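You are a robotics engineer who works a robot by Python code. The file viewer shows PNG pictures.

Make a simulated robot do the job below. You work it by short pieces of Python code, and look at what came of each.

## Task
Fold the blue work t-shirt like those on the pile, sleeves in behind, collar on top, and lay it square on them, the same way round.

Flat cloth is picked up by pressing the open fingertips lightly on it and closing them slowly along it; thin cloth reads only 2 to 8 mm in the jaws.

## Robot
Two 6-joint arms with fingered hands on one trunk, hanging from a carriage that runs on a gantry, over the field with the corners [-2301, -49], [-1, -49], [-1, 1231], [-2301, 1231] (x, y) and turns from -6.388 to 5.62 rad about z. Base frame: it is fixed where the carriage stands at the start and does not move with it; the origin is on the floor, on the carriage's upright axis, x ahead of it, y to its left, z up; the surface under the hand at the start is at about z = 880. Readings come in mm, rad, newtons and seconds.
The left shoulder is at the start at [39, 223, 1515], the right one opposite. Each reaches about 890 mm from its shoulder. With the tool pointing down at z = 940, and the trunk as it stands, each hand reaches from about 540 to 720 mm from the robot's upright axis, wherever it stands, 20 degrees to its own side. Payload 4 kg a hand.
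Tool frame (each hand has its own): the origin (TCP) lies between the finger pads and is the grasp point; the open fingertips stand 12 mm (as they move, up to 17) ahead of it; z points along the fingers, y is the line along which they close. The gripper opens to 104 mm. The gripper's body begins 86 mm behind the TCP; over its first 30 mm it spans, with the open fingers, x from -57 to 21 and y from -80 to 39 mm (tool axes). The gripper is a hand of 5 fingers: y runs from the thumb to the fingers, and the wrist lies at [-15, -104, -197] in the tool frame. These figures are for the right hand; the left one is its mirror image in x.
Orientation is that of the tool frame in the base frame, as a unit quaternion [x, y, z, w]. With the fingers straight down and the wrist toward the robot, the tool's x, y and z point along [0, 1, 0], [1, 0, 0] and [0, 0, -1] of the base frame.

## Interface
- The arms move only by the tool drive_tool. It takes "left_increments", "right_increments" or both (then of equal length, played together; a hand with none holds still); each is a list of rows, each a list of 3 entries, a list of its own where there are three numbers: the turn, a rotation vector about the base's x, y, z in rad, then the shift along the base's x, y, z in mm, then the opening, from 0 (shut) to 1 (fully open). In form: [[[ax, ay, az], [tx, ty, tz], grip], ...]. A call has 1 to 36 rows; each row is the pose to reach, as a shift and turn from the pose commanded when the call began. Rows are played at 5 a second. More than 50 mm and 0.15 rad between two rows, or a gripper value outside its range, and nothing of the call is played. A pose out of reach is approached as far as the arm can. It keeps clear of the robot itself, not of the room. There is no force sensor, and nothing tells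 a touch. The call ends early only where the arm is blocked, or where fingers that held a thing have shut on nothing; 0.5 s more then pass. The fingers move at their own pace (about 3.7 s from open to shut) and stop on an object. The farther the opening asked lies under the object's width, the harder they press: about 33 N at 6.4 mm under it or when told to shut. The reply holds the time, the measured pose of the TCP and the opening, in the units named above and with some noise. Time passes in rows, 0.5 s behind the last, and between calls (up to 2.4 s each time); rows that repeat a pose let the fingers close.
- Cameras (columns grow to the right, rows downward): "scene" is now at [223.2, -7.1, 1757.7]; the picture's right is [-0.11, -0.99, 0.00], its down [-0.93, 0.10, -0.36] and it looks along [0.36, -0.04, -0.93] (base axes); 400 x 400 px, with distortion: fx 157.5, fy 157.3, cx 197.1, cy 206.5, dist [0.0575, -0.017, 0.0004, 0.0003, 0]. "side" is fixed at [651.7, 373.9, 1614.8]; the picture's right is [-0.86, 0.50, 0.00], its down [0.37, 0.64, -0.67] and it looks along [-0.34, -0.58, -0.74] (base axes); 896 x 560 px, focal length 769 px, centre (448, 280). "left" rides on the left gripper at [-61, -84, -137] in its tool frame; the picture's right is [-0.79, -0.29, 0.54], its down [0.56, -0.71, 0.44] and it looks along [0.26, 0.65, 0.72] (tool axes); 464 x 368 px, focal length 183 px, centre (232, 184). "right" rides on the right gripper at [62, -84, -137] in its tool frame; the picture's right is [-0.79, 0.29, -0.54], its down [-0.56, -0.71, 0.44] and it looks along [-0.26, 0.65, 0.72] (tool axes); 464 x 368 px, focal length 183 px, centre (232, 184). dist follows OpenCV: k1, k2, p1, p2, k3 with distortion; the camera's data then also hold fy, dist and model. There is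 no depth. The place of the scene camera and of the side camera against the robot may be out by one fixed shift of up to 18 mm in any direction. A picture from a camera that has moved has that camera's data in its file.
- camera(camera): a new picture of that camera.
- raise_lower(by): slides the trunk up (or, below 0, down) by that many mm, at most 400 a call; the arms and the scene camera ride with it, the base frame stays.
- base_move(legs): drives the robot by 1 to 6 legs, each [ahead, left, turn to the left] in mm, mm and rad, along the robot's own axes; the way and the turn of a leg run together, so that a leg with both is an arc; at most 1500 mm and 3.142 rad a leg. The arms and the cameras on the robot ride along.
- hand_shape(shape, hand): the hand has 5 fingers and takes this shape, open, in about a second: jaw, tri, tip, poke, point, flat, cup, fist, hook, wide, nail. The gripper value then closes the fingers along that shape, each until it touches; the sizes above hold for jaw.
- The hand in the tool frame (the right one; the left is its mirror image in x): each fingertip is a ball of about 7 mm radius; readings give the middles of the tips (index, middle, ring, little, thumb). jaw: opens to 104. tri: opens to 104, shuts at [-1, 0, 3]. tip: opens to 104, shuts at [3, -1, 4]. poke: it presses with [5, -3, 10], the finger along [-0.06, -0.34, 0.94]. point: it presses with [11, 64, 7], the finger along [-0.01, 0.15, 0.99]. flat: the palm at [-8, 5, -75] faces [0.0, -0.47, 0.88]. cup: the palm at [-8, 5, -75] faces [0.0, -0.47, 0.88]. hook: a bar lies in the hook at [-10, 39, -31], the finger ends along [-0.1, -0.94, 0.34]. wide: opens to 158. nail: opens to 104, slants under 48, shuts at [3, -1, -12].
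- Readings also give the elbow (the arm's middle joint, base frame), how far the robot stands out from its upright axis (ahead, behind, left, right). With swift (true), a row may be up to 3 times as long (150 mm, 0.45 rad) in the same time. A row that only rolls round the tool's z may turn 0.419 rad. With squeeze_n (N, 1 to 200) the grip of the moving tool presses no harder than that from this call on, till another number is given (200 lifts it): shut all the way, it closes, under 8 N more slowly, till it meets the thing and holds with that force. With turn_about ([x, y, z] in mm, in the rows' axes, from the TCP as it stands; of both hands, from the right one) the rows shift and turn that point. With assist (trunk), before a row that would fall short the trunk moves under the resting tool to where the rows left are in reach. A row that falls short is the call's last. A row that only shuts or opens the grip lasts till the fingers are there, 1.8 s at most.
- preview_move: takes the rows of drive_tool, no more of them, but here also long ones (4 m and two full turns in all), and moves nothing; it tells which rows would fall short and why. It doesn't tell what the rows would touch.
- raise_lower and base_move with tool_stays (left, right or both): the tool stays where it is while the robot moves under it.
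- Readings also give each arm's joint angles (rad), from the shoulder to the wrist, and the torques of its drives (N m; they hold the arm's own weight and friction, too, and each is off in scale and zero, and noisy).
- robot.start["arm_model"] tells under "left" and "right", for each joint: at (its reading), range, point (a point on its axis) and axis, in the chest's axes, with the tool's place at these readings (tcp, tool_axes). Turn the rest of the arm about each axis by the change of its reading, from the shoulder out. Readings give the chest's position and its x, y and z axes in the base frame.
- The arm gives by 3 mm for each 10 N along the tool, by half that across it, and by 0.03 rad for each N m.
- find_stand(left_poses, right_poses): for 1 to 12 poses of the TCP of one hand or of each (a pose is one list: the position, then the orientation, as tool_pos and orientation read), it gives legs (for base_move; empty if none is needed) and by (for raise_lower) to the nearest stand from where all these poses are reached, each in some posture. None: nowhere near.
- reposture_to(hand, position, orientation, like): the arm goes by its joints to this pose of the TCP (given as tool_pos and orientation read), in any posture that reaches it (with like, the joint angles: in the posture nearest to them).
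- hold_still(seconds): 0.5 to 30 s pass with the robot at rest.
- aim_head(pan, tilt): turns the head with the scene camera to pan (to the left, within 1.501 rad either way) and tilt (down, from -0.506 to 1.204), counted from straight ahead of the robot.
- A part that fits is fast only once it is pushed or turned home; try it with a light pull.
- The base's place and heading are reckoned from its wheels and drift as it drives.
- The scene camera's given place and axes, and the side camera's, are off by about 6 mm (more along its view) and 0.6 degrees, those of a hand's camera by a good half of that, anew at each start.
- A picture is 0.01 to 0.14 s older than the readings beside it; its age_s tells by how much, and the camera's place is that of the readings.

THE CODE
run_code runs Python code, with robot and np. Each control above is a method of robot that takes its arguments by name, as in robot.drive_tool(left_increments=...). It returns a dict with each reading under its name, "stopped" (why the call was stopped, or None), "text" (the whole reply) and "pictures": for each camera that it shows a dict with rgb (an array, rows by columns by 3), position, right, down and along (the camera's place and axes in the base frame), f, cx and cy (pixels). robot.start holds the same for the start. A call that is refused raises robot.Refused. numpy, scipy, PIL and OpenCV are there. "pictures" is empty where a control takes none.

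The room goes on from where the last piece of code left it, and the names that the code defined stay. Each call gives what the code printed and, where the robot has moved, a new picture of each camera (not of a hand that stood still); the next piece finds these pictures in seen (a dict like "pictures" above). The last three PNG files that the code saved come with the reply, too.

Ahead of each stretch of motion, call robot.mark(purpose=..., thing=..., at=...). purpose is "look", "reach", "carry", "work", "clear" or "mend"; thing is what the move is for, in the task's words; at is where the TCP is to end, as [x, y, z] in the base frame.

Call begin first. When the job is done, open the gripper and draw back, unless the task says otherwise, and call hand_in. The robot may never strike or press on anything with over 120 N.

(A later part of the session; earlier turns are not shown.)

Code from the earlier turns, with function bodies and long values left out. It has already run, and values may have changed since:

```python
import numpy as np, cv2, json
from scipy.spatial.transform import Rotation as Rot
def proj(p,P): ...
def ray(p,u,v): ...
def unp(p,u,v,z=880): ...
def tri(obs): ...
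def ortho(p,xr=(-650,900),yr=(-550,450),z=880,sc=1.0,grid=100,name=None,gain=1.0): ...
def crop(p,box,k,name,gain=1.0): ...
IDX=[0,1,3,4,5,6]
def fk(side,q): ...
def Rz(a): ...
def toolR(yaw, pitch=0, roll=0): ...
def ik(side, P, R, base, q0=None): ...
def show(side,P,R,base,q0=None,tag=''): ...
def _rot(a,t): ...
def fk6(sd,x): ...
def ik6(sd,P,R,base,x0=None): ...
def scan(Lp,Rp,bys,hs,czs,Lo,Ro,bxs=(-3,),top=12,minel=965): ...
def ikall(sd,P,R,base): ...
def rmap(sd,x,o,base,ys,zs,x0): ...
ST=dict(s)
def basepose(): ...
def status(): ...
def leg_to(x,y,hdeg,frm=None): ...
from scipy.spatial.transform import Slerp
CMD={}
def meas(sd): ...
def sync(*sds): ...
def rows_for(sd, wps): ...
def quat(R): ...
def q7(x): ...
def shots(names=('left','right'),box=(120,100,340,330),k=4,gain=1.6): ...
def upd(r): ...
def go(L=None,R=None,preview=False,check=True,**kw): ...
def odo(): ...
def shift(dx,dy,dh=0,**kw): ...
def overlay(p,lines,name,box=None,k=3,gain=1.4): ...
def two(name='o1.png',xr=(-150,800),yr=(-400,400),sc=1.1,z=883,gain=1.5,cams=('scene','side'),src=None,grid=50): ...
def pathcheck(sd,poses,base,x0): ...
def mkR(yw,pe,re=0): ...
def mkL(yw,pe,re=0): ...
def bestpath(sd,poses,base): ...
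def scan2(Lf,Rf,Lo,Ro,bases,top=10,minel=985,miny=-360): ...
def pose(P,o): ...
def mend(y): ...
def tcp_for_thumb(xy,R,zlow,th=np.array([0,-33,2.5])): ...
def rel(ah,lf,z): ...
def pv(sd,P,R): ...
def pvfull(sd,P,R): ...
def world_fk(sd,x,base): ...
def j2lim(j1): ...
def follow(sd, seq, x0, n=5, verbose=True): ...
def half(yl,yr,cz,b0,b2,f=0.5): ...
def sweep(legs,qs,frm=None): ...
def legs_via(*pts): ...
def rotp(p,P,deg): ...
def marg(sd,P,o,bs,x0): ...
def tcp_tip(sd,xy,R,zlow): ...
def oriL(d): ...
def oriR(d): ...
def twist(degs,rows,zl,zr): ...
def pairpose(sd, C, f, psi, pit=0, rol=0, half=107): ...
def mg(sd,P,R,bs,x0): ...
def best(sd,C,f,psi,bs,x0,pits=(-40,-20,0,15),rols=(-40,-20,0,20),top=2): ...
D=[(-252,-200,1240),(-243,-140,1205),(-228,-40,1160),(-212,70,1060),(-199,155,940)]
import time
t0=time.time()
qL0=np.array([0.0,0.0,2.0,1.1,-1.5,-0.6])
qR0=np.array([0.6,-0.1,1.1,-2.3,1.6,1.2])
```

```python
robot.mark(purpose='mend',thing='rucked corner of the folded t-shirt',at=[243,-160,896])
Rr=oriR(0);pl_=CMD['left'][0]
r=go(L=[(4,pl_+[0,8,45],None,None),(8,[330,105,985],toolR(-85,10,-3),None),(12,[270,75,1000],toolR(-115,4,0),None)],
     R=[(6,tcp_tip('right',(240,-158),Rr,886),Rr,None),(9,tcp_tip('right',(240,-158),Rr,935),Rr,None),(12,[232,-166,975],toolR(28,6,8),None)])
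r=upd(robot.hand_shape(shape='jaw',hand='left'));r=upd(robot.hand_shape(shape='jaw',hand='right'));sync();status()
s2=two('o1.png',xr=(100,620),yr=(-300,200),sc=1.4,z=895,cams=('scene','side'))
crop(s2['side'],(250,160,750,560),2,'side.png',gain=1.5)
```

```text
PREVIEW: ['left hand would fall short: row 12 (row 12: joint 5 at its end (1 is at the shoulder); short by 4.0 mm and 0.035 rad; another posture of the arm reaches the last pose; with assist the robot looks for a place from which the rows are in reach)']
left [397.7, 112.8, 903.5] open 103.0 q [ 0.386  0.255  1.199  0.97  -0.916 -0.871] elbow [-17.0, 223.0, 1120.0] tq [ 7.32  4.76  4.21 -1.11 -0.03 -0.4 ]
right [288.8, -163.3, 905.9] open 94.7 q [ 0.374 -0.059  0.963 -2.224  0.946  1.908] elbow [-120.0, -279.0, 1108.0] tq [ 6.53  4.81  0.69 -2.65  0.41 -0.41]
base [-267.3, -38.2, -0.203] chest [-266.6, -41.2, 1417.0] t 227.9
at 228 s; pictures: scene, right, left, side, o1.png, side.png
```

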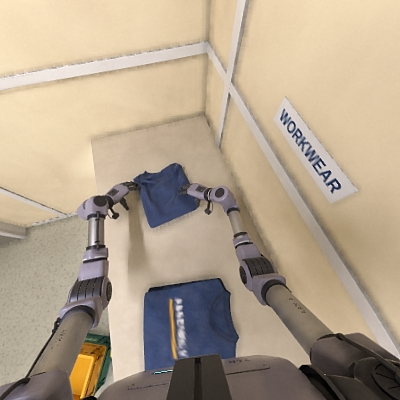

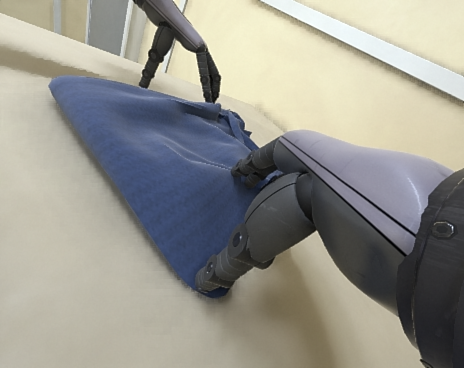

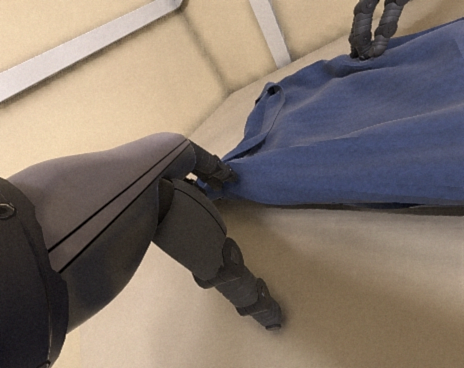

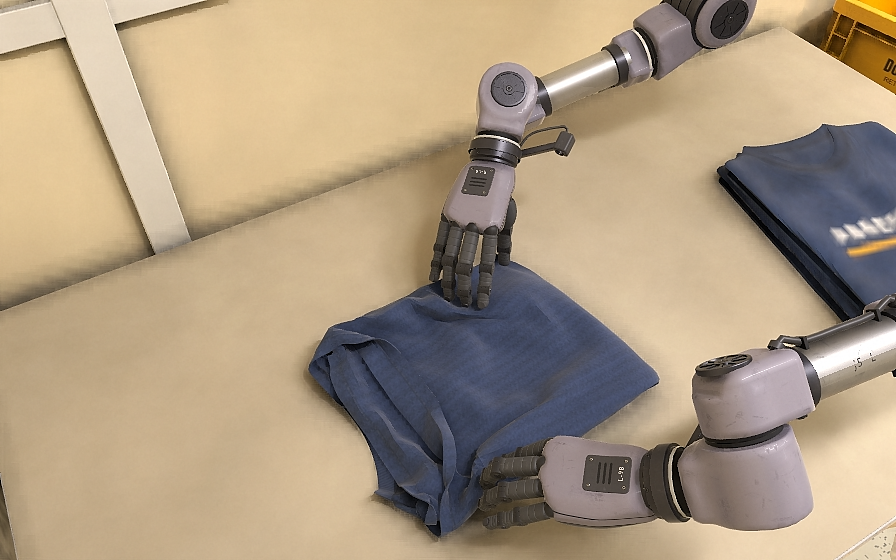

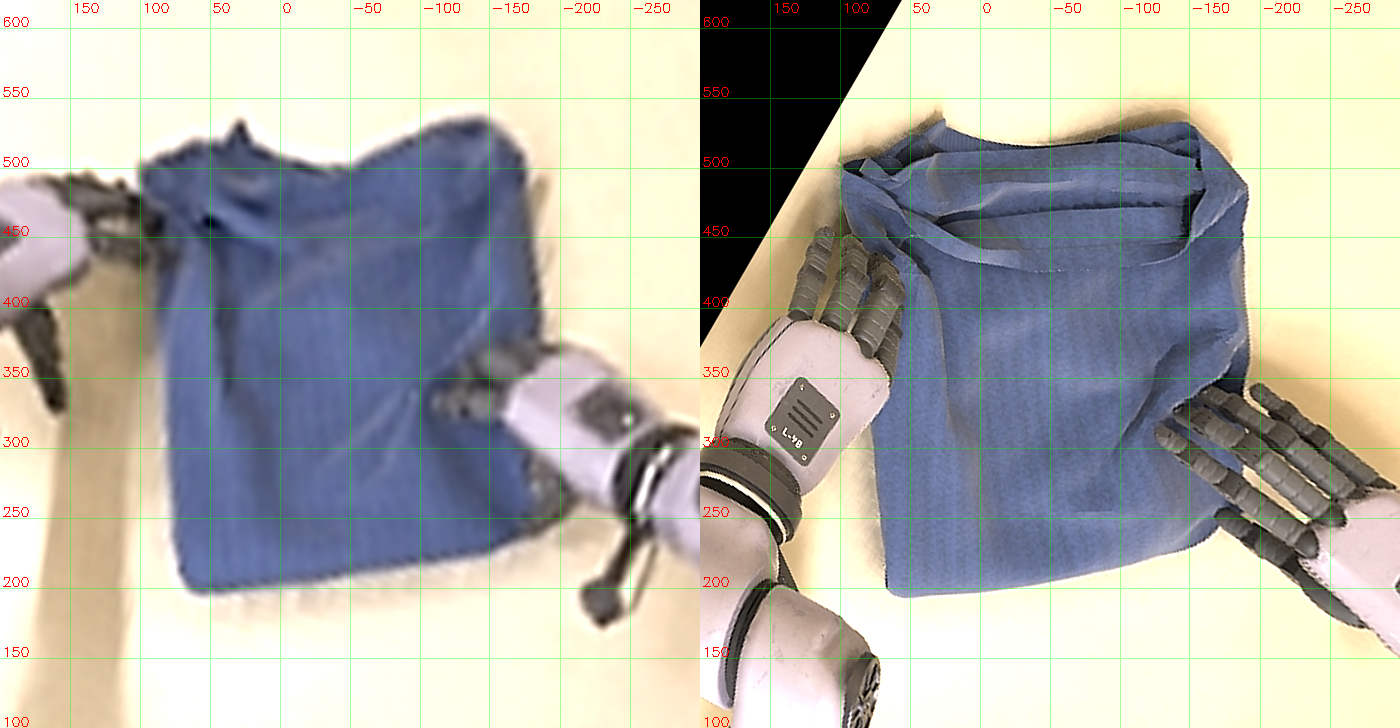

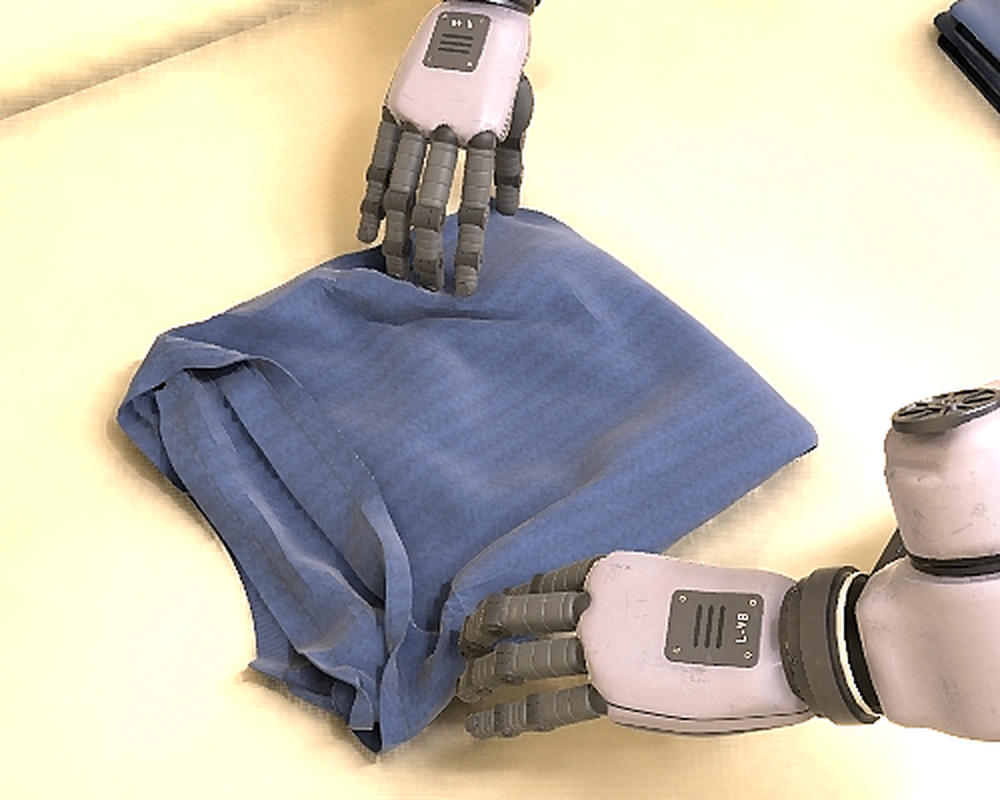

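```python
CMD['left']=(np.array([389.9,112.4,896.]),oriL(20));CMD['right']=(np.array([280.2,-166.4,895.6]),oriR(20))
robot.mark(purpose='mend',thing='sides of the folded t-shirt, pushed in by the fingers',at=[232,-166,975])
r=go(L=[(2,[390,112.4,915],None,1.0),(6,[380,128,920],None,1.0),(9,[366,130,965],toolR(-55,14,-3),0.85),(16,[290,85,1000],toolR(-95,6,0),0.45)],
     R=[(2,[280,-166.4,909.5],None,1.0),(6,[254,-178,910],None,1.0),(9,[250,-180,950],None,0.85),(16,[232,-168,985],toolR(26,6,8),0.45)])
if r:
    sync();status()
    s2=two('o1.png',xr=(100,620),yr=(-300,200),sc=1.4,z=895,cams=('scene','side'))
    crop(s2['side'],(250,160,750,560),2,'side.png',gain=1.5)
```

```text
left cmd [ 290.   85. 1000.] meas-cmd [1.8 0.9 0.4] rot err [ 0.001 -0.001 -0.001] open 46.4
right cmd [ 232. -168.  985.] meas-cmd [0.8 0.6 0.4] rot err [ 0.005 -0.002  0.   ] open 46.1
left [291.8, 85.9, 1000.4] open 46.4 q [ 0.45   0.248  1.531  1.014 -1.799 -1.211] elbow [1.0, 217.0, 1129.0] tq [15.55  2.86  8.51  0.2   0.27  0.06]
right [232.8, -167.4, 985.4] open 46.1 q [ 0.218 -0.105  1.597 -2.697  1.279  2.525] elbow [-166.0, -253.0, 1089.0] tq [17.94 -3.6   5.61  1.86 -0.51 -0.02]
base [-267.4, -38.3, -0.203] chest [-268.8, -41.6, 1416.7] t 232.7
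at 233 s; pictures: scene, right, left, side, o1.png, side.png
```

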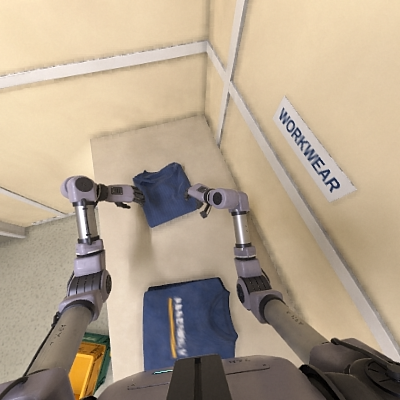

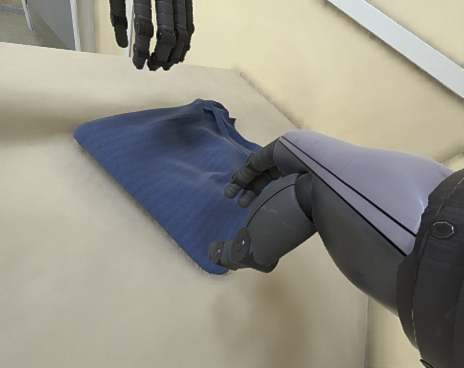

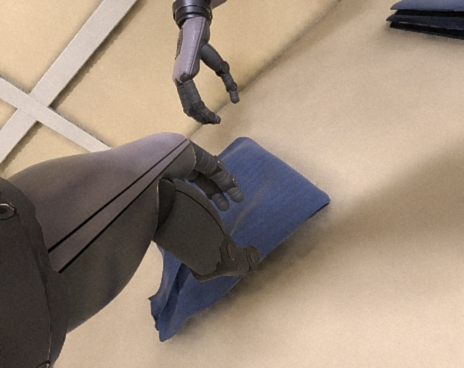

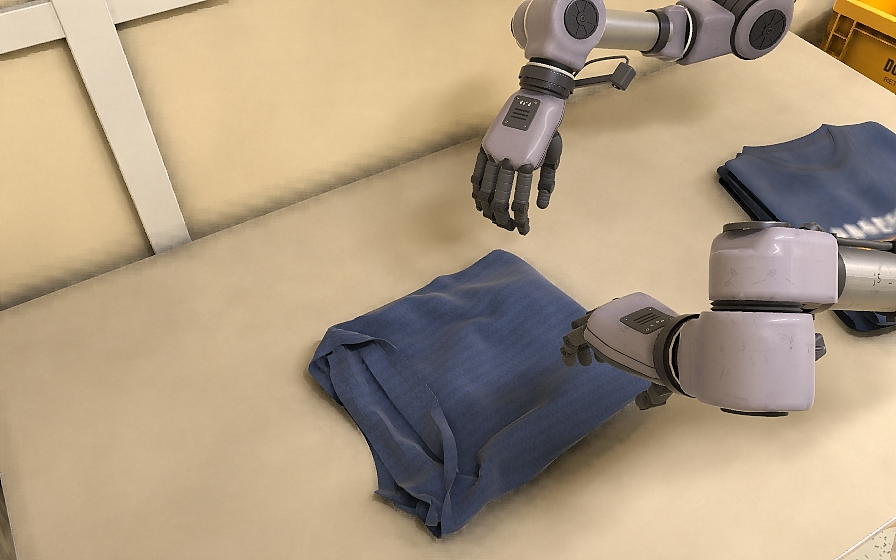

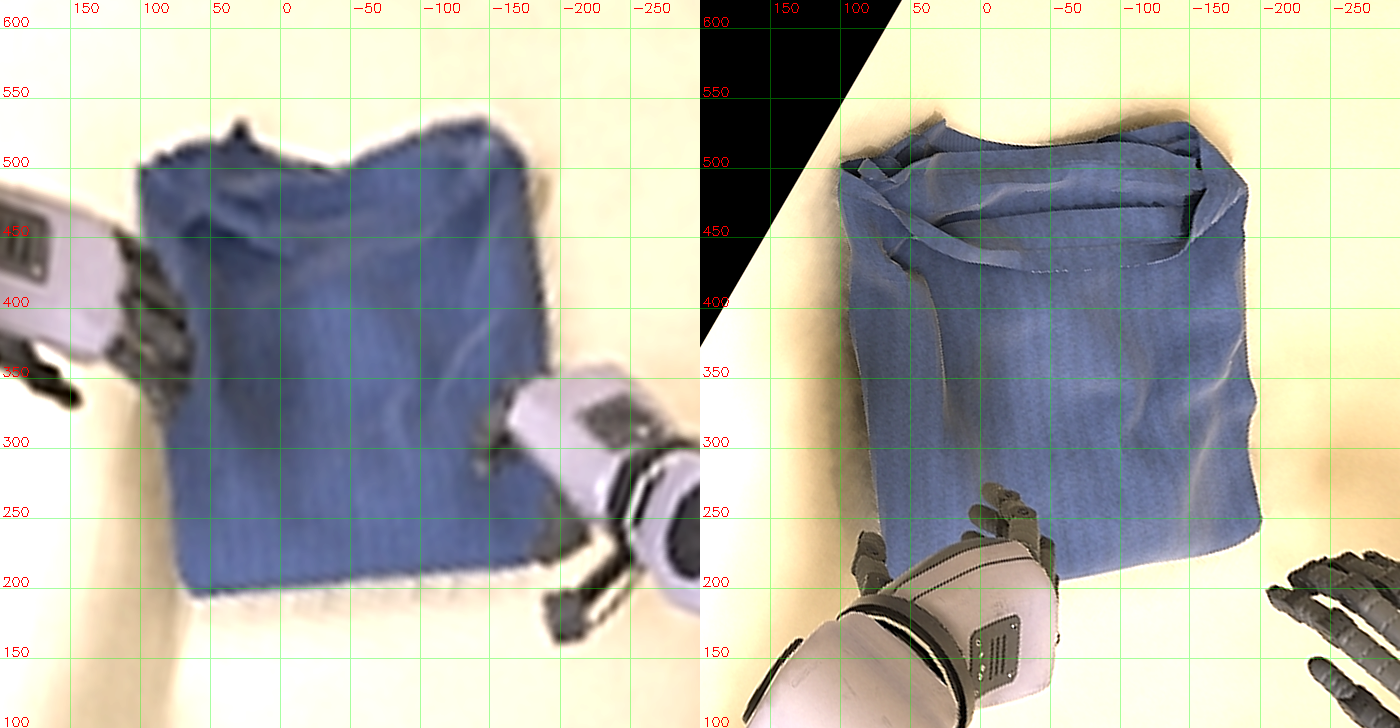

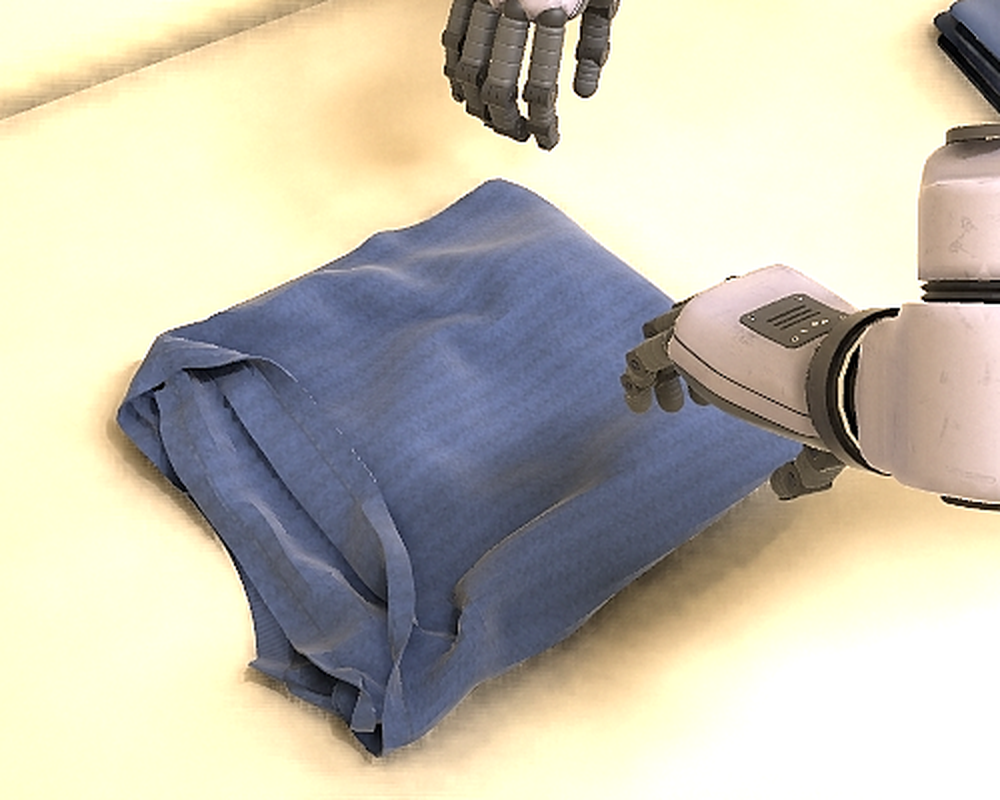

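```python
ql=np.array(ST['left_joint angles'])[IDX];qr=np.array(ST['right_joint angles'])[IDX]
def checkplan(plan,ql,qr,n=5):
    for sd,q,k in (('left',ql,2),('right',qr,3)):
        x=q.copy();prev=None
        for st in plan:
            P,R=pairpose(sd,st[0],st[1],*st[k]);bs=np.array(st[4],float);w=9
            for t in ([1] if prev is None else np.linspace(0,1,n+1)[1:]):
                if prev is None: Pt,Rt,bt=P,R,bs
                else:
                    Pt=prev[0]*(1-t)+P*t;Rt=Slerp([0,1],Rot.from_matrix([prev[1],R]))(t).as_matrix();bt=prev[2]*(1-t)+bs*t
                m,x,W=mg(sd,Pt,Rt,bt,x);w=min(w,m)
            prev=(P,R,bs)
            print(sd[0],st[0],st[1],st[k],st[4],'m %.2f'%w,x.round(2),'miny %d minz %d'%(W[2:,1].min(),W[2:,2].min()))
S0=(-268,-42,-11.5,1490);S0h=(-268,-42,-11.5,1620);S1=(-800,-46,-16,1620)
def axp(y,z): return (round(-197.5+(y-164)*0.149),y,z)
S2=(-790,20,-6,1560);S3=(-730,0,10,1450)
plan=[((215,-65,960),4.5,(-168,2,0),(12,2,7),S0),
((215,-65,894),4.5,(-168,1,0),(12,1.5,7),S0),
((235,-63,960),4.5,(-170,18,3),(12,8,9),S0),
((235,-63,1090),4.5,(-170,18,3),(12,8,9),S0h),
((300,-60,1235),8,(-172,42,5),(10,10,10),S0h),
((290,-90,1280),40,(-172,10,0),(10,5,-5),S0h),
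((262,-150,1285),80,(-172,-45,-5),(8,5,-25),S0h),
(axp(-205,1285),81.5,(-172,-52,-5),(8,5,-27),S1),
(axp(-205,1215),81.5,(-172,-52,-5),(8,5,-27),S1),
(axp(-120,1188),81.5,(-172,-35,-5),(8,15,-27),S1),
(axp(-120,1188),81.5,(-172,-50,-5),(8,5,-20),S2),
(axp(20,1110),81.5,(-172,-30,-5),(8,15,-20),S2),
(axp(20,1110),81.5,(-172,-45,-5),(8,0,-10),S3),
(axp(152,940),81.5,(-172,-25,-5),(8,5,-10),S3)]
checkplan(plan,ql,qr)
```

```text
l (215, -65, 960) 4.5 (-168, 2, 0) (-268, -42, -11.5, 1490) m -0.60 [ 0.49 -0.14  1.11  0.24 -2.01 -2.49] miny 45 minz 1114
l (215, -65, 894) 4.5 (-168, 1, 0) (-268, -42, -11.5, 1490) m -0.46 [ 0.59 -0.12  0.71  0.24 -1.84 -2.56] miny 47 minz 1048
l (235, -63, 960) 4.5 (-170, 18, 3) (-268, -42, -11.5, 1490) m -0.01 [ 0.38 -0.22  1.28 -0.03 -1.95 -2.59] miny 33 minz 1128
l (235, -63, 1090) 4.5 (-170, 18, 3) (-268, -42, -11.5, 1620) m -0.01 [ 0.38 -0.22  1.28 -0.03 -1.95 -2.59] miny 33 minz 1258
l (300, -60, 1235) 8 (-172, 42, 5) (-268, -42, -11.5, 1620) m -0.28 [ 0.4  -0.36  1.64 -0.41 -1.95 -2.74] miny -9 minz 1335
l (290, -90, 1280) 40 (-172, 10, 0) (-268, -42, -11.5, 1620) m -1.63 [ 0.56 -0.25  1.75  0.38 -2.01 -1.68] miny 15 minz 1354
l (262, -150, 1285) 80 (-172, -45, -5) (-268, -42, -11.5, 1620) m -1.29 [ 0.11 -0.09  1.96  1.31 -1.56 -1.05] miny 25 minz 1282
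l (-252, -205, 1285) 81.5 (-172, -52, -5) (-800, -46, -16, 1620) m 0.20 [ 0.13 -0.09  1.86  1.38 -1.41 -1.13] miny -25 minz 1283
l (-252, -205, 1215) 81.5 (-172, -52, -5) (-800, -46, -16, 1620) m 0.21 [ 0.12 -0.07  1.65  1.44 -1.37 -1.34] miny -25 minz 1252
l (-240, -120, 1188) 81.5 (-172, -35, -5) (-800, -46, -16, 1620) m 0.31 [ 0.08  0.07  1.8   1.26 -1.43 -1.2 ] miny 42 minz 1272
l (-240, -120, 1188) 81.5 (-172, -50, -5) (-790, 20, -6, 1560) m -0.09 [ 0.21 -0.24  1.64  1.27 -1.56 -1.28] miny 58 minz 1231
l (-219, 20, 1110) 81.5 (-172, -30, -5) (-790, 20, -6, 1560) m 0.02 [ 0.2   0.02  1.64  1.19 -1.6  -1.3 ] miny 174 minz 1206
l (-219, 20, 1110) 81.5 (-172, -45, -5) (-730, 0, 10, 1450) m 0.03 [ 0.24 -0.18  1.77  1.37 -1.87 -1.14] miny 185 minz 1127
l (-199, 152, 940) 81.5 (-172, -25, -5) (-730, 0, 10, 1450) m 0.14 [ 0.33  0.03  1.33  1.12 -1.78 -1.62] miny 260 minz 1048
r (215, -65, 960) 4.5 (12, 2, 7) (-268, -42, -11.5, 1490) m 0.06 [ 0.13 -0.12  1.42 -2.8   0.99  2.57] miny -256 minz 1106
r (215, -65, 894) 4.5 (12, 1.5, 7) (-268, -42, -11.5, 1490) m 0.07 [ 0.17 -0.11  1.15 -2.72  0.78  2.46] miny -260 minz 1040
r (235, -63, 960) 4.5 (12, 8, 9) (-268, -42, -11.5, 1490) m 0.15 [ 0.14 -0.11  1.35 -2.69  0.84  2.49] miny -258 minz 1096
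r (235, -63, 1090) 4.5 (12, 8, 9) (-268, -42, -11.5, 1620) m 0.16 [ 0.14 -0.11  1.35 -2.69  0.84  2.49] miny -258 minz 1226
r (300, -60, 1235) 8 (10, 10, 10) (-268, -42, -11.5, 1620) m 0.08 [ 0.39 -0.15  1.47 -2.78  1.16  2.67] miny -265 minz 1315
r (290, -90, 1280) 40 (10, 5, -5) (-268, -42, -11.5, 1620) m 0.11 [ 0.72 -0.13  1.12 -2.69  1.38  2.11] miny -285 minz 1381
r (262, -150, 1285) 80 (8, 5, -25) (-268, -42, -11.5, 1620) m 0.22 [ 0.78 -0.11  0.99 -2.5   1.45  1.32] miny -295 minz 1386
r (-252, -205, 1285) 81.5 (8, 5, -27) (-800, -46, -16, 1620) m 0.29 [ 0.92 -0.11  0.7  -2.45  1.37  1.14] miny -333 minz 1412
r (-252, -205, 1215) 81.5 (8, 5, -27) (-800, -46, -16, 1620) m 0.13 [ 0.94 -0.1   0.43 -2.39  1.19  0.97] miny -332 minz 1357
r (-240, -120, 1188) 81.5 (8, 15, -27) (-800, -46, -16, 1620) m -1.62 [ 1.17 -0.21  0.03 -2.05  0.93  0.56] miny -293 minz 1404
r (-240, -120, 1188) 81.5 (8, 5, -20) (-790, 20, -6, 1560) m -0.92 [ 0.84  0.04  0.75 -2.38  1.41  1.25] miny -264 minz 1326
r (-219, 20, 1110) 81.5 (8, 15, -20) (-790, 20, -6, 1560) m -1.66 [ 1.15 -0.16  0.03 -2.03  0.89  0.7 ] miny -186 minz 1333
r (-219, 20, 1110) 81.5 (8, 0, -10) (-730, 0, 10, 1450) m 0.05 [ 0.68  0.06  1.23 -2.51  1.62  1.79] miny -190 minz 1202
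r (-199, 152, 940) 81.5 (8, 5, -10) (-730, 0, 10, 1450) m -0.40 [ 1.21 -0.15  0.03 -2.11  0.57  0.99] miny -114 minz 1092
at 233 s; pictures: none, as the robot has not moved
```

```python
from scipy.optimize import minimize
def opt(sd,C,f,bs,x0,ideal,w,start=None,want=0.16):
    ideal=np.array(ideal,float);w=np.array(w,float)
    def cost(v):
        P,R=pairpose(sd,C,f,*v);m,x,W=mg(sd,P,R,bs,x0)
        return (((v-ideal)/w)**2).sum()+(max(0,want-m)/0.025)**2+(max(0,-345-W[2:,1].min())/10)**2
    s=np.array(ideal if start is None else start,float)
    res=minimize(cost,s,method='Nelder-Mead',options=dict(initial_simplex=np.vstack([s,s+np.diag([8,-15 if sd=='left' else 15,-15])]),xatol=1,fatol=0.02,maxfev=120))
    P,R=pairpose(sd,C,f,*res.x);m,x,W=mg(sd,P,R,bs,x0)
    return res.x.round().astype(int).tolist(),round(float(res.fun),1),round(float(m),2),x
qLs=np.array([0.2,0.1,1.5,1.1,-1.6,-1.3]);qRs=np.array([0.6,-0.1,0.9,-2.4,1.3,1.3])
def stance_for(C,h,ahead,left,cz):
    a=np.radians(h);return (round(C[0]-ahead*np.cos(a)+left*np.sin(a)),round(C[1]-ahead*np.sin(a)-left*np.cos(a)),h,cz)
C0=(215,-65,894)
for h in (-30,-42,-54,-66):
    rows=[]
    for ah in (470,500,530):
        for lf in (30,60,90):
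            for cz in (1417,1450):
                bs=stance_for(C0,h,ah,lf,cz)
                if bs[0]>-5: continue
                l=opt('left',C0,4.5,bs,qLs,(-180,1,0),(10,1,5));r_=opt('right',C0,4.5,bs,qRs,(0,1.5,0),(10,1,5))
                bh=bs[:3]+(1620,);Ch=(215,-65,1280)
                l2=opt('left',Ch,4.5,bh,qLs,(-180,0,0),(15,30,20),start=(-170,-20,-10));r2=opt('right',Ch,4.5,bh,qRs,(0,0,0),(15,30,20))
                rows.append((round(l[1]+r_[1]+l2[1]+r2[1],1),bs,l[0],l[2],r_[0],r_[2],l2[0],l2[2],r2[0],r2[2]))
    rows.sort();print(rows[0]);print(rows[1])
```

```text
(7.0, (-259, 174, -30, 1450), [-183, 1, 5], 0.15, [2, 1, 1], 0.16, [-165, 13, -42], 0.16, [3, 11, 0], 0.16)
(8.0, (-274, 148, -30, 1450), [-187, 1, 7], 0.15, [5, 1, 2], 0.16, [-167, 13, -39], 0.16, [3, 10, 5], 0.16)
(6.2, (-219, 245, -42, 1450), [-167, 1, -3], 0.15, [0, 2, 0], 0.23, [-166, -1, -35], 0.16, [0, 6, 2], 0.16)
(6.6, (-239, 223, -42, 1450), [-165, 1, -3], 0.15, [0, 2, 0], 0.19, [-168, 2, -33], 0.16, [3, 11, 0], 0.16)
(3.6, (-152, 287, -54, 1450), [-170, 1, -3], 0.15, [0, 2, 0], 0.2, [-169, -14, -24], 0.16, [0, 6, 2], 0.16)
(4.0, (-134, 262, -54, 1450), [-168, 1, -3], 0.15, [1, 1, 0], 0.16, [-171, -15, -22], 0.16, [1, 4, 6], 0.16)
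(4.6, (-71, 355, -66, 1417), [-172, 0, -5], 0.14, [-3, 1, -2], 0.17, [-173, -23, -13], 0.16, [1, 2, 1], 0.17)
(4.7, (-58, 328, -66, 1450), [-171, 0, -5], 0.14, [0, 1, 0], 0.16, [-173, -23, -9], 0.16, [1, 3, 3], 0.16)
at 233 s; pictures: none, as the robot has not moved
```

```python
t0=time.time()
PTS={'B':(-205,1215),'C':(-140,1200),'D':(-60,1168),'E':(10,1118),'F':(80,1045),'H':(152,940)}
def ev(bs,key):
    C=axp(*PTS[key])
    l=opt('left',C,81.5,bs,qLs,(-180,-25,0),(15,30,20),want=0.13);r_=opt('right',C,81.5,bs,qRs,(0,0,0),(15,20,20),start=(0,5,-15),want=0.13)
    return round(l[1]+r_[1],1),l[0],l[2],r_[0],r_[2]
def search(keys,xs,ys,hs,czs,top=3):
    out=[]
    for bx in xs:
        for by in ys:
            for h in hs:
                for cz in czs:
                    e=[ev((bx,by,h,cz),k) for k in keys];out.append((round(max(v[0] for v in e),1),(bx,by,h,cz),e))
    out.sort(key=lambda o:o[0])
    for o in out[:top]: print(keys,o)
search('BC',(-790,-750,-710),(-46,),(-20,-15),(1540,1600),top=2)
search('BD',(-790,-750),(-46,),(-17,-12),(1500,1560),top=2)
print(time.time()-t0)
search('DF',(-760,-720),(-46,),(2,7,12),(1460,1520),top=2)
search('EH',(-740,-700,-660),(-46,),(12,17,22),(1400,1450),top=2)
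search('FH',(-740,-700,-660),(-46,),(17,22,27),(1400,1450),top=2)
print(time.time()-t0)
```

```text
BC (0.4, (-750, -46, -20, 1540), [(0.4, [-181, -43, 2], 0.13, [-1, 0, -3], 0.13), (0.1, [-180, -25, 0], 0.23, [0, 1, -6], 0.13)])
BC (0.4, (-750, -46, -20, 1600), [(0.4, [-181, -40, 2], 0.13, [-2, -2, -6], 0.13), (0.3, [-180, -25, 0], 0.27, [-3, 1, -9], 0.13)])
BD (1.4, (-790, -46, -12, 1560), [(1.4, [-182, -58, 0], 0.13, [-1, 0, -7], 0.15), (0.8, [-180, -25, 0], 0.28, [-5, 1, -17], 0.13)])
BD (1.4, (-750, -46, -17, 1500), [(0.9, [-182, -53, 0], 0.13, [0, 0, 0], 0.26), (1.4, [-180, -25, 0], 0.29, [-4, 20, -7], 0.12)])
3.5754566192626953
DF (0.3, (-720, -46, 2, 1520), [(0.3, [-180, -43, 0], 0.13, [0, 0, 0], 0.32), (0.2, [-180, -25, 0], 0.17, [-2, 0, -7], 0.13)])
DF (0.4, (-760, -46, 2, 1460), [(0.3, [-178, -42, 1], 0.13, [0, 0, 0], 0.33), (0.4, [-180, -26, -1], 0.13, [-5, 1, -10], 0.13)])
EH (0.8, (-740, -46, 12, 1400), [(0.8, [-175, -49, -1], 0.13, [0, 0, 0], 0.31), (0.7, [-174, -27, -7], 0.13, [-2, 4, -12], 0.13)])
EH (0.8, (-700, -46, 12, 1400), [(0.8, [-175, -50, -2], 0.13, [0, 0, 0], 0.23), (0.3, [-174, -27, -8], 0.13, [-1, 0, -1], 0.14)])
FH (1.1, (-740, -46, 17, 1450), [(1.1, [-168, -38, -9], 0.13, [0, 0, 0], 0.32), (0.6, [-180, -25, 0], 0.13, [-5, 3, -14], 0.13)])
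FH (1.3, (-700, -46, 17, 1450), [(1.3, [-167, -41, -10], 0.13, [0, 0, 0], 0.29), (0.3, [-174, -24, -6], 0.13, [-1, 0, -3], 0.15)])
12.512800455093384
at 233 s; pictures: none, as the robot has not moved
```

```python
search('BD',(-790,-760),(-46,),(-14,-11),(1450,1480),top=2)
search('BE',(-790,-760),(-46,),(-10,-7),(1480,1540),top=2)
search('DH',(-720,-690,-660),(-46,),(4,7,10),(1440,1480),top=3)
search('EH',(-720,-690,-660),(-46,),(9,12),(1450,1480),top=2)
sc=robot.camera(camera='scene')['pictures']['scene']
ortho(sc,xr=(-480,20),yr=(-280,280),z=912,sc=1.8,grid=50,gain=1.4,name='o1.png')
```

```text
BD (1.2, (-790, -46, -14, 1480), [(1.2, [-182, -56, 2], 0.13, [-2, 0, -4], 0.13), (0.8, [-180, -25, 0], 0.26, [-5, 9, -12], 0.12)])
BD (1.3, (-790, -46, -14, 1450), [(1.3, [-183, -57, 2], 0.13, [0, -1, -5], 0.15), (0.7, [-180, -25, 0], 0.25, [-5, 10, -11], 0.13)])
BE (3.2, (-790, -46, -10, 1480), [(3.2, [-185, -76, -4], 0.12, [-1, 0, -1], 0.14), (3.0, [-180, -25, 0], 0.3, [-8, 18, -21], 0.11)])
BE (3.4, (-760, -46, -10, 1540), [(3.4, [-183, -78, -4], 0.12, [0, 0, 0], 0.35), (2.4, [-180, -25, 0], 0.35, [-7, 16, -19], 0.11)])
DH (1.7, (-720, -46, 7, 1440), [(1.7, [-180, -64, -1], 0.13, [0, 0, 0], 0.2), (1.7, [-179, -25, 0], 0.13, [-6, 7, -20], 0.11)])
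DH (1.7, (-690, -46, 7, 1440), [(1.7, [-179, -64, -1], 0.13, [0, 0, 0], 0.14), (0.3, [-179, -25, -1], 0.13, [-3, 5, -10], 0.13)])
DH (1.7, (-660, -46, 7, 1440), [(1.7, [-180, -64, -1], 0.13, [-1, 2, 0], 0.13), (0.0, [-180, -25, 0], 0.13, [0, 4, -1], 0.13)])
EH (0.5, (-690, -46, 9, 1450), [(0.5, [-177, -45, -3], 0.13, [0, 0, 0], 0.3), (0.3, [-178, -25, -1], 0.13, [-2, 0, -10], 0.13)])
EH (0.5, (-660, -46, 9, 1450), [(0.5, [-177, -45, -3], 0.13, [0, 0, 0], 0.26), (0.0, [-179, -25, -2], 0.13, [0, 1, -1], 0.13)])
at 233 s; pictures: o1.png
```

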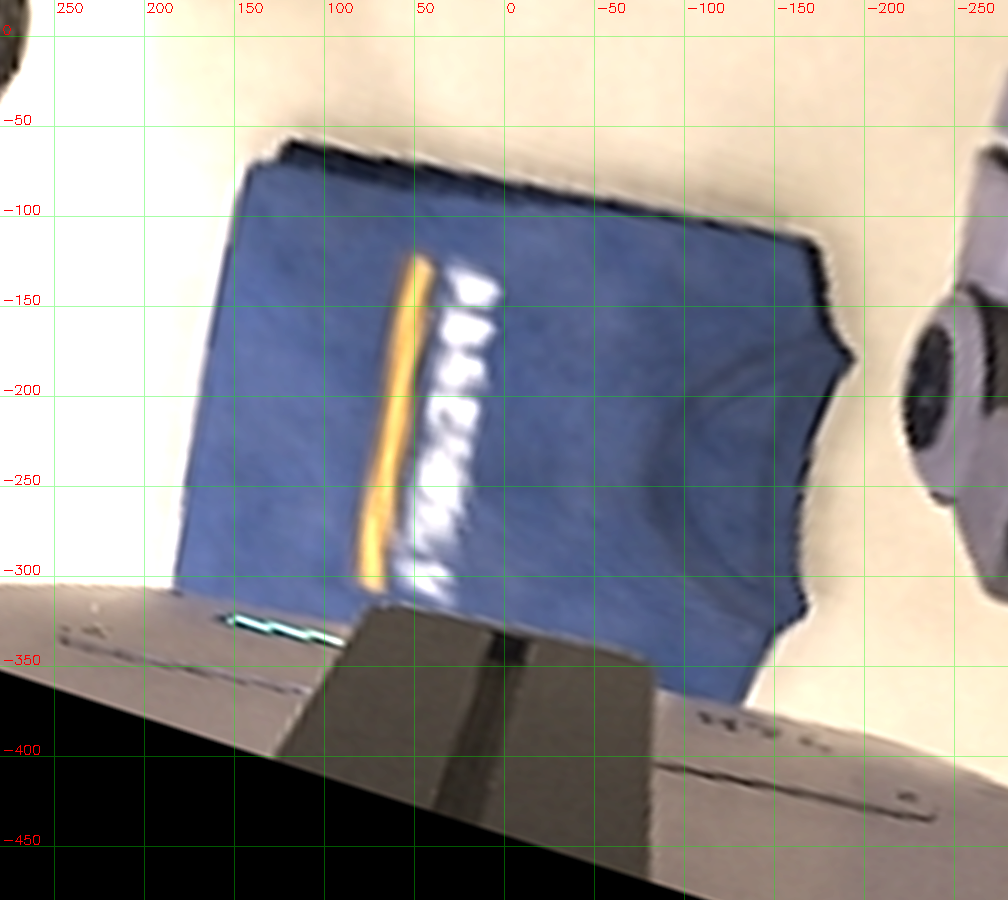

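```python
legs=legs_via((-150,285,-54));sw=sweep(legs,{'left':ql,'right':qr});print(sw)
assert sw[0][4]>-400
robot.mark(purpose='reach',thing='fold corners of the folded t-shirt',at=[207,42,894])
r=upd(robot.raise_lower(by=33));r=upd(robot.base_move(legs=legs));sync();status()
PL,RL=pairpose('left',(214,-65,955),5.5,-170,0,-8);PR,RR=pairpose('right',(214,-65,955),5.5,0,2,0)
r=go(L=[(10,PL,RL,0.38)],R=[(10,PR,RR,0.38)])
status()
s2=two('o1.png',xr=(100,620),yr=(-300,200),sc=1.4,z=893,cams=('scene','side'))
s3=two('o2.png',xr=(140,340),yr=(-240,120),sc=2.2,z=893,cams=('left','right'),gain=1.7,grid=25)
```

```text
[(-150, 285, np.float64(-54.0), 'miny', -325, 'maxx', 514)]
left [346.0, -8.5, 1033.5] open 47.5 q [ 0.45   0.248  1.531  1.014 -1.799 -1.21 ] elbow [221.0, 285.0, 1162.0] tq [14.66  2.61  8.34  0.21  0.34  0.05]
right [130.7, -154.1, 1017.6] open 47.2 q [ 0.218 -0.108  1.6   -2.707  1.283  2.525] elbow [-220.0, 53.0, 1122.0] tq [17.24 -4.51  6.47  1.68 -0.5  -0.03]
base [-152.8, 276.7, -0.946] chest [-152.5, 278.3, 1449.0] t 236.3
left cmd [203.7  41.5 955. ] meas-cmd [-0.   0.6  0. ] rot err [0.    0.003 0.004] open 40.3
right cmd [ 224.3 -171.5  955. ] meas-cmd [0.  0.1 0.1] rot err [ 0.001 -0.002 -0.001] open 42.1
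left [203.7, 42.1, 955.0] open 40.3 q [ 0.122 -0.037  1.799  0.695 -1.957 -1.7  ] elbow [84.0, 310.0, 1111.0] tq [10.29 -2.02  8.08  0.08  0.08  0.06]
right [224.3, -171.4, 955.1] open 42.1 q [ 0.559 -0.197  0.885 -2.705  1.08   2.037] elbow [-136.0, -11.0, 1179.0] tq [22.73 -6.54  5.76  1.78 -0.34  0.  ]
base [-152.5, 277.1, -0.946] chest [-152.3, 278.6, 1449.0] t 238.8
at 239 s; pictures: scene, right, left, side, o1.png, o2.png
```

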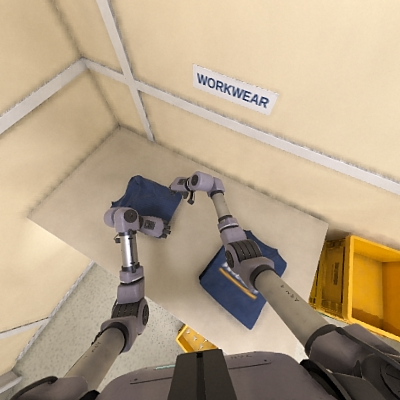

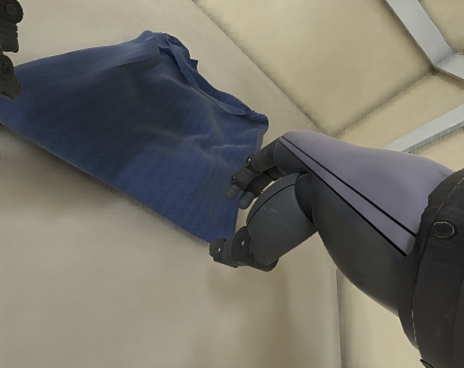

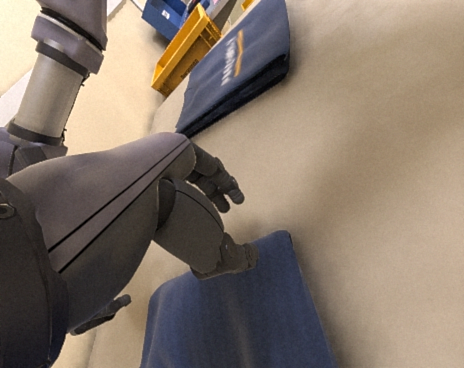

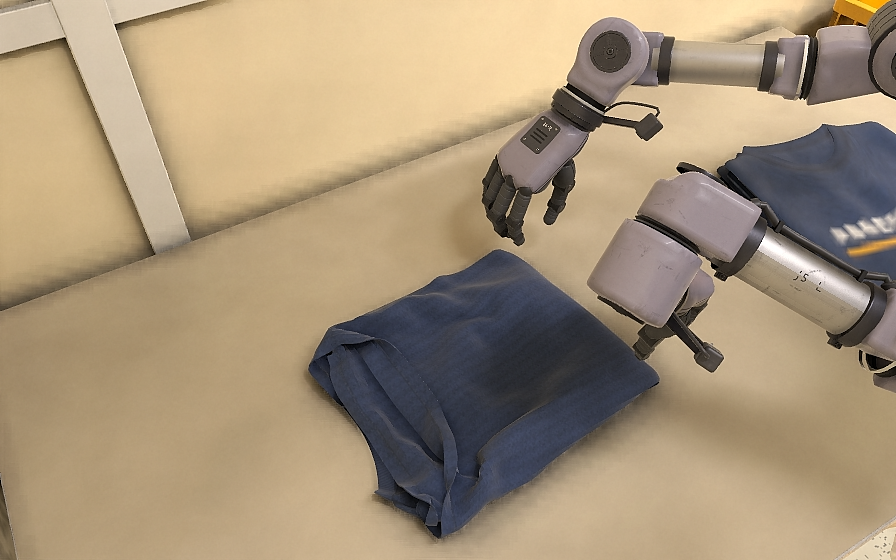

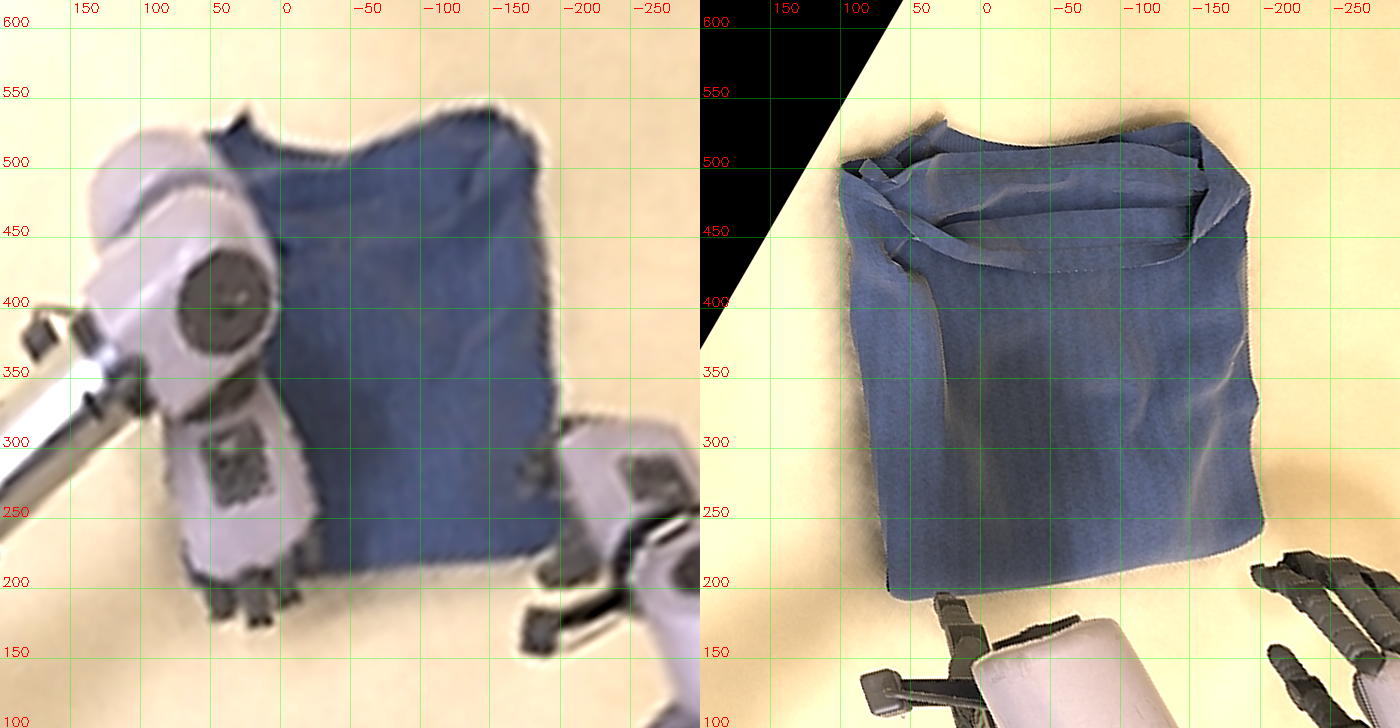

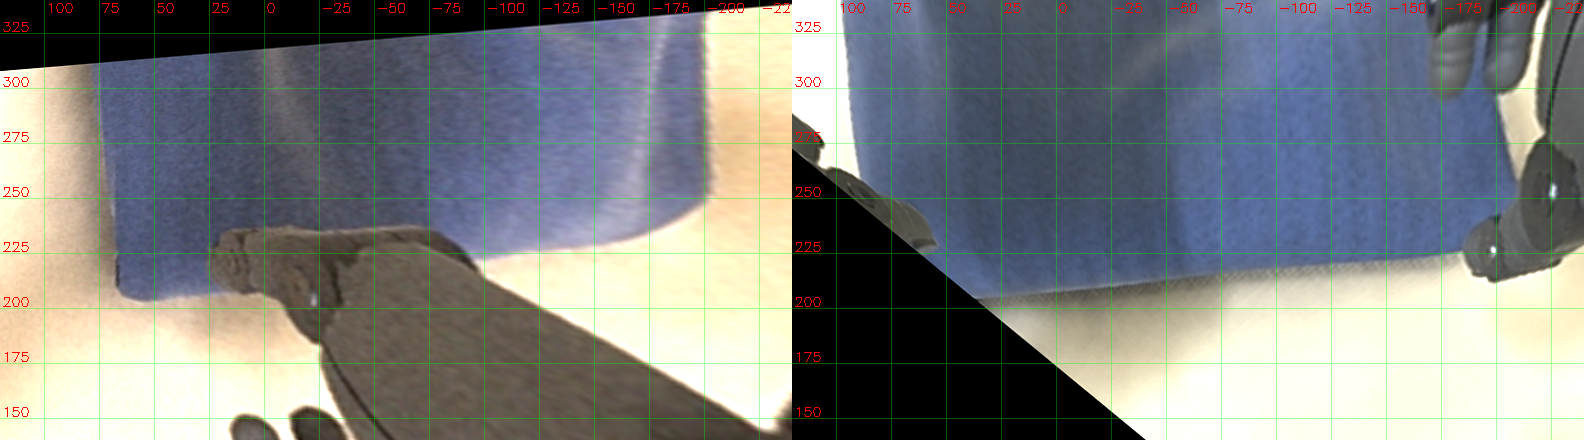

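```python
def pr(sd,P,f,*v): return np.array(P,float),pairpose(sd,(0,0,0),f,*v)[1]
def W(n,sd,P,f,v,g=None):
    P,R=pr(sd,P,f,*v);return (n,P,R,g)
f=5.5
L=[W(3,'left',(220,38,920),f,(-171,-1,-5),0.38),W(6,'left',(221,38,893),f,(-172,-1,-3),0.38),W(14,'left',(214,38,893),f,(-172,0,-3),0),W(18,'left',(214,38,893),f,(-172,0,-3),0),W(23,'left',(216,38,945),f,(-172,0,-8),0)]
R=[W(3,'right',(240,-174,920),f,(0,1.5,1),0.38),W(6,'right',(242,-174,893),f,(0,1,1),0.38),W(14,'right',(235,-174,893),f,(0,3,1),0),W(18,'right',(235,-174,893),f,(0,3,1),0),W(23,'right',(237,-175,945),f,(0,3,2),0)]
r=go(L=L,R=R)
if r:
    status()
    shots(box=(20,20,440,368),k=2,gain=1.8)
    p=robot.camera(camera='side')['pictures']['side'];crop(p,(280,140,760,560),3,'side.png',gain=1.6)
```

```text
left cmd [216.  38. 945.] meas-cmd [-0.2  0.1  0.3] rot err [ 0.001 -0.    -0.001] open 5.9
right cmd [ 237. -175.  945.] meas-cmd [-0.2  0.   0. ] rot err [-0.002 -0.005  0.001] open 3.2
left [215.8, 38.1, 945.3] open 5.9 q [ 0.159 -0.021  1.724  0.696 -1.948 -1.758] elbow [95.0, 304.0, 1114.0] tq [ 9.61 -2.02  8.32 -0.23 -0.21  0.08]
right [236.8, -175.0, 945.0] open 3.2 q [ 0.632 -0.192  0.709 -2.635  1.     1.99 ] elbow [-126.0, -27.0, 1194.0] tq [25.5  -5.21  5.95  1.59 -0.3  -0.07]
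base [-152.5, 277.0, -0.946] chest [-152.3, 278.5, 1449.0] t 243.9
at 244 s; pictures: scene, right, left, side, hands.png, side.png
```

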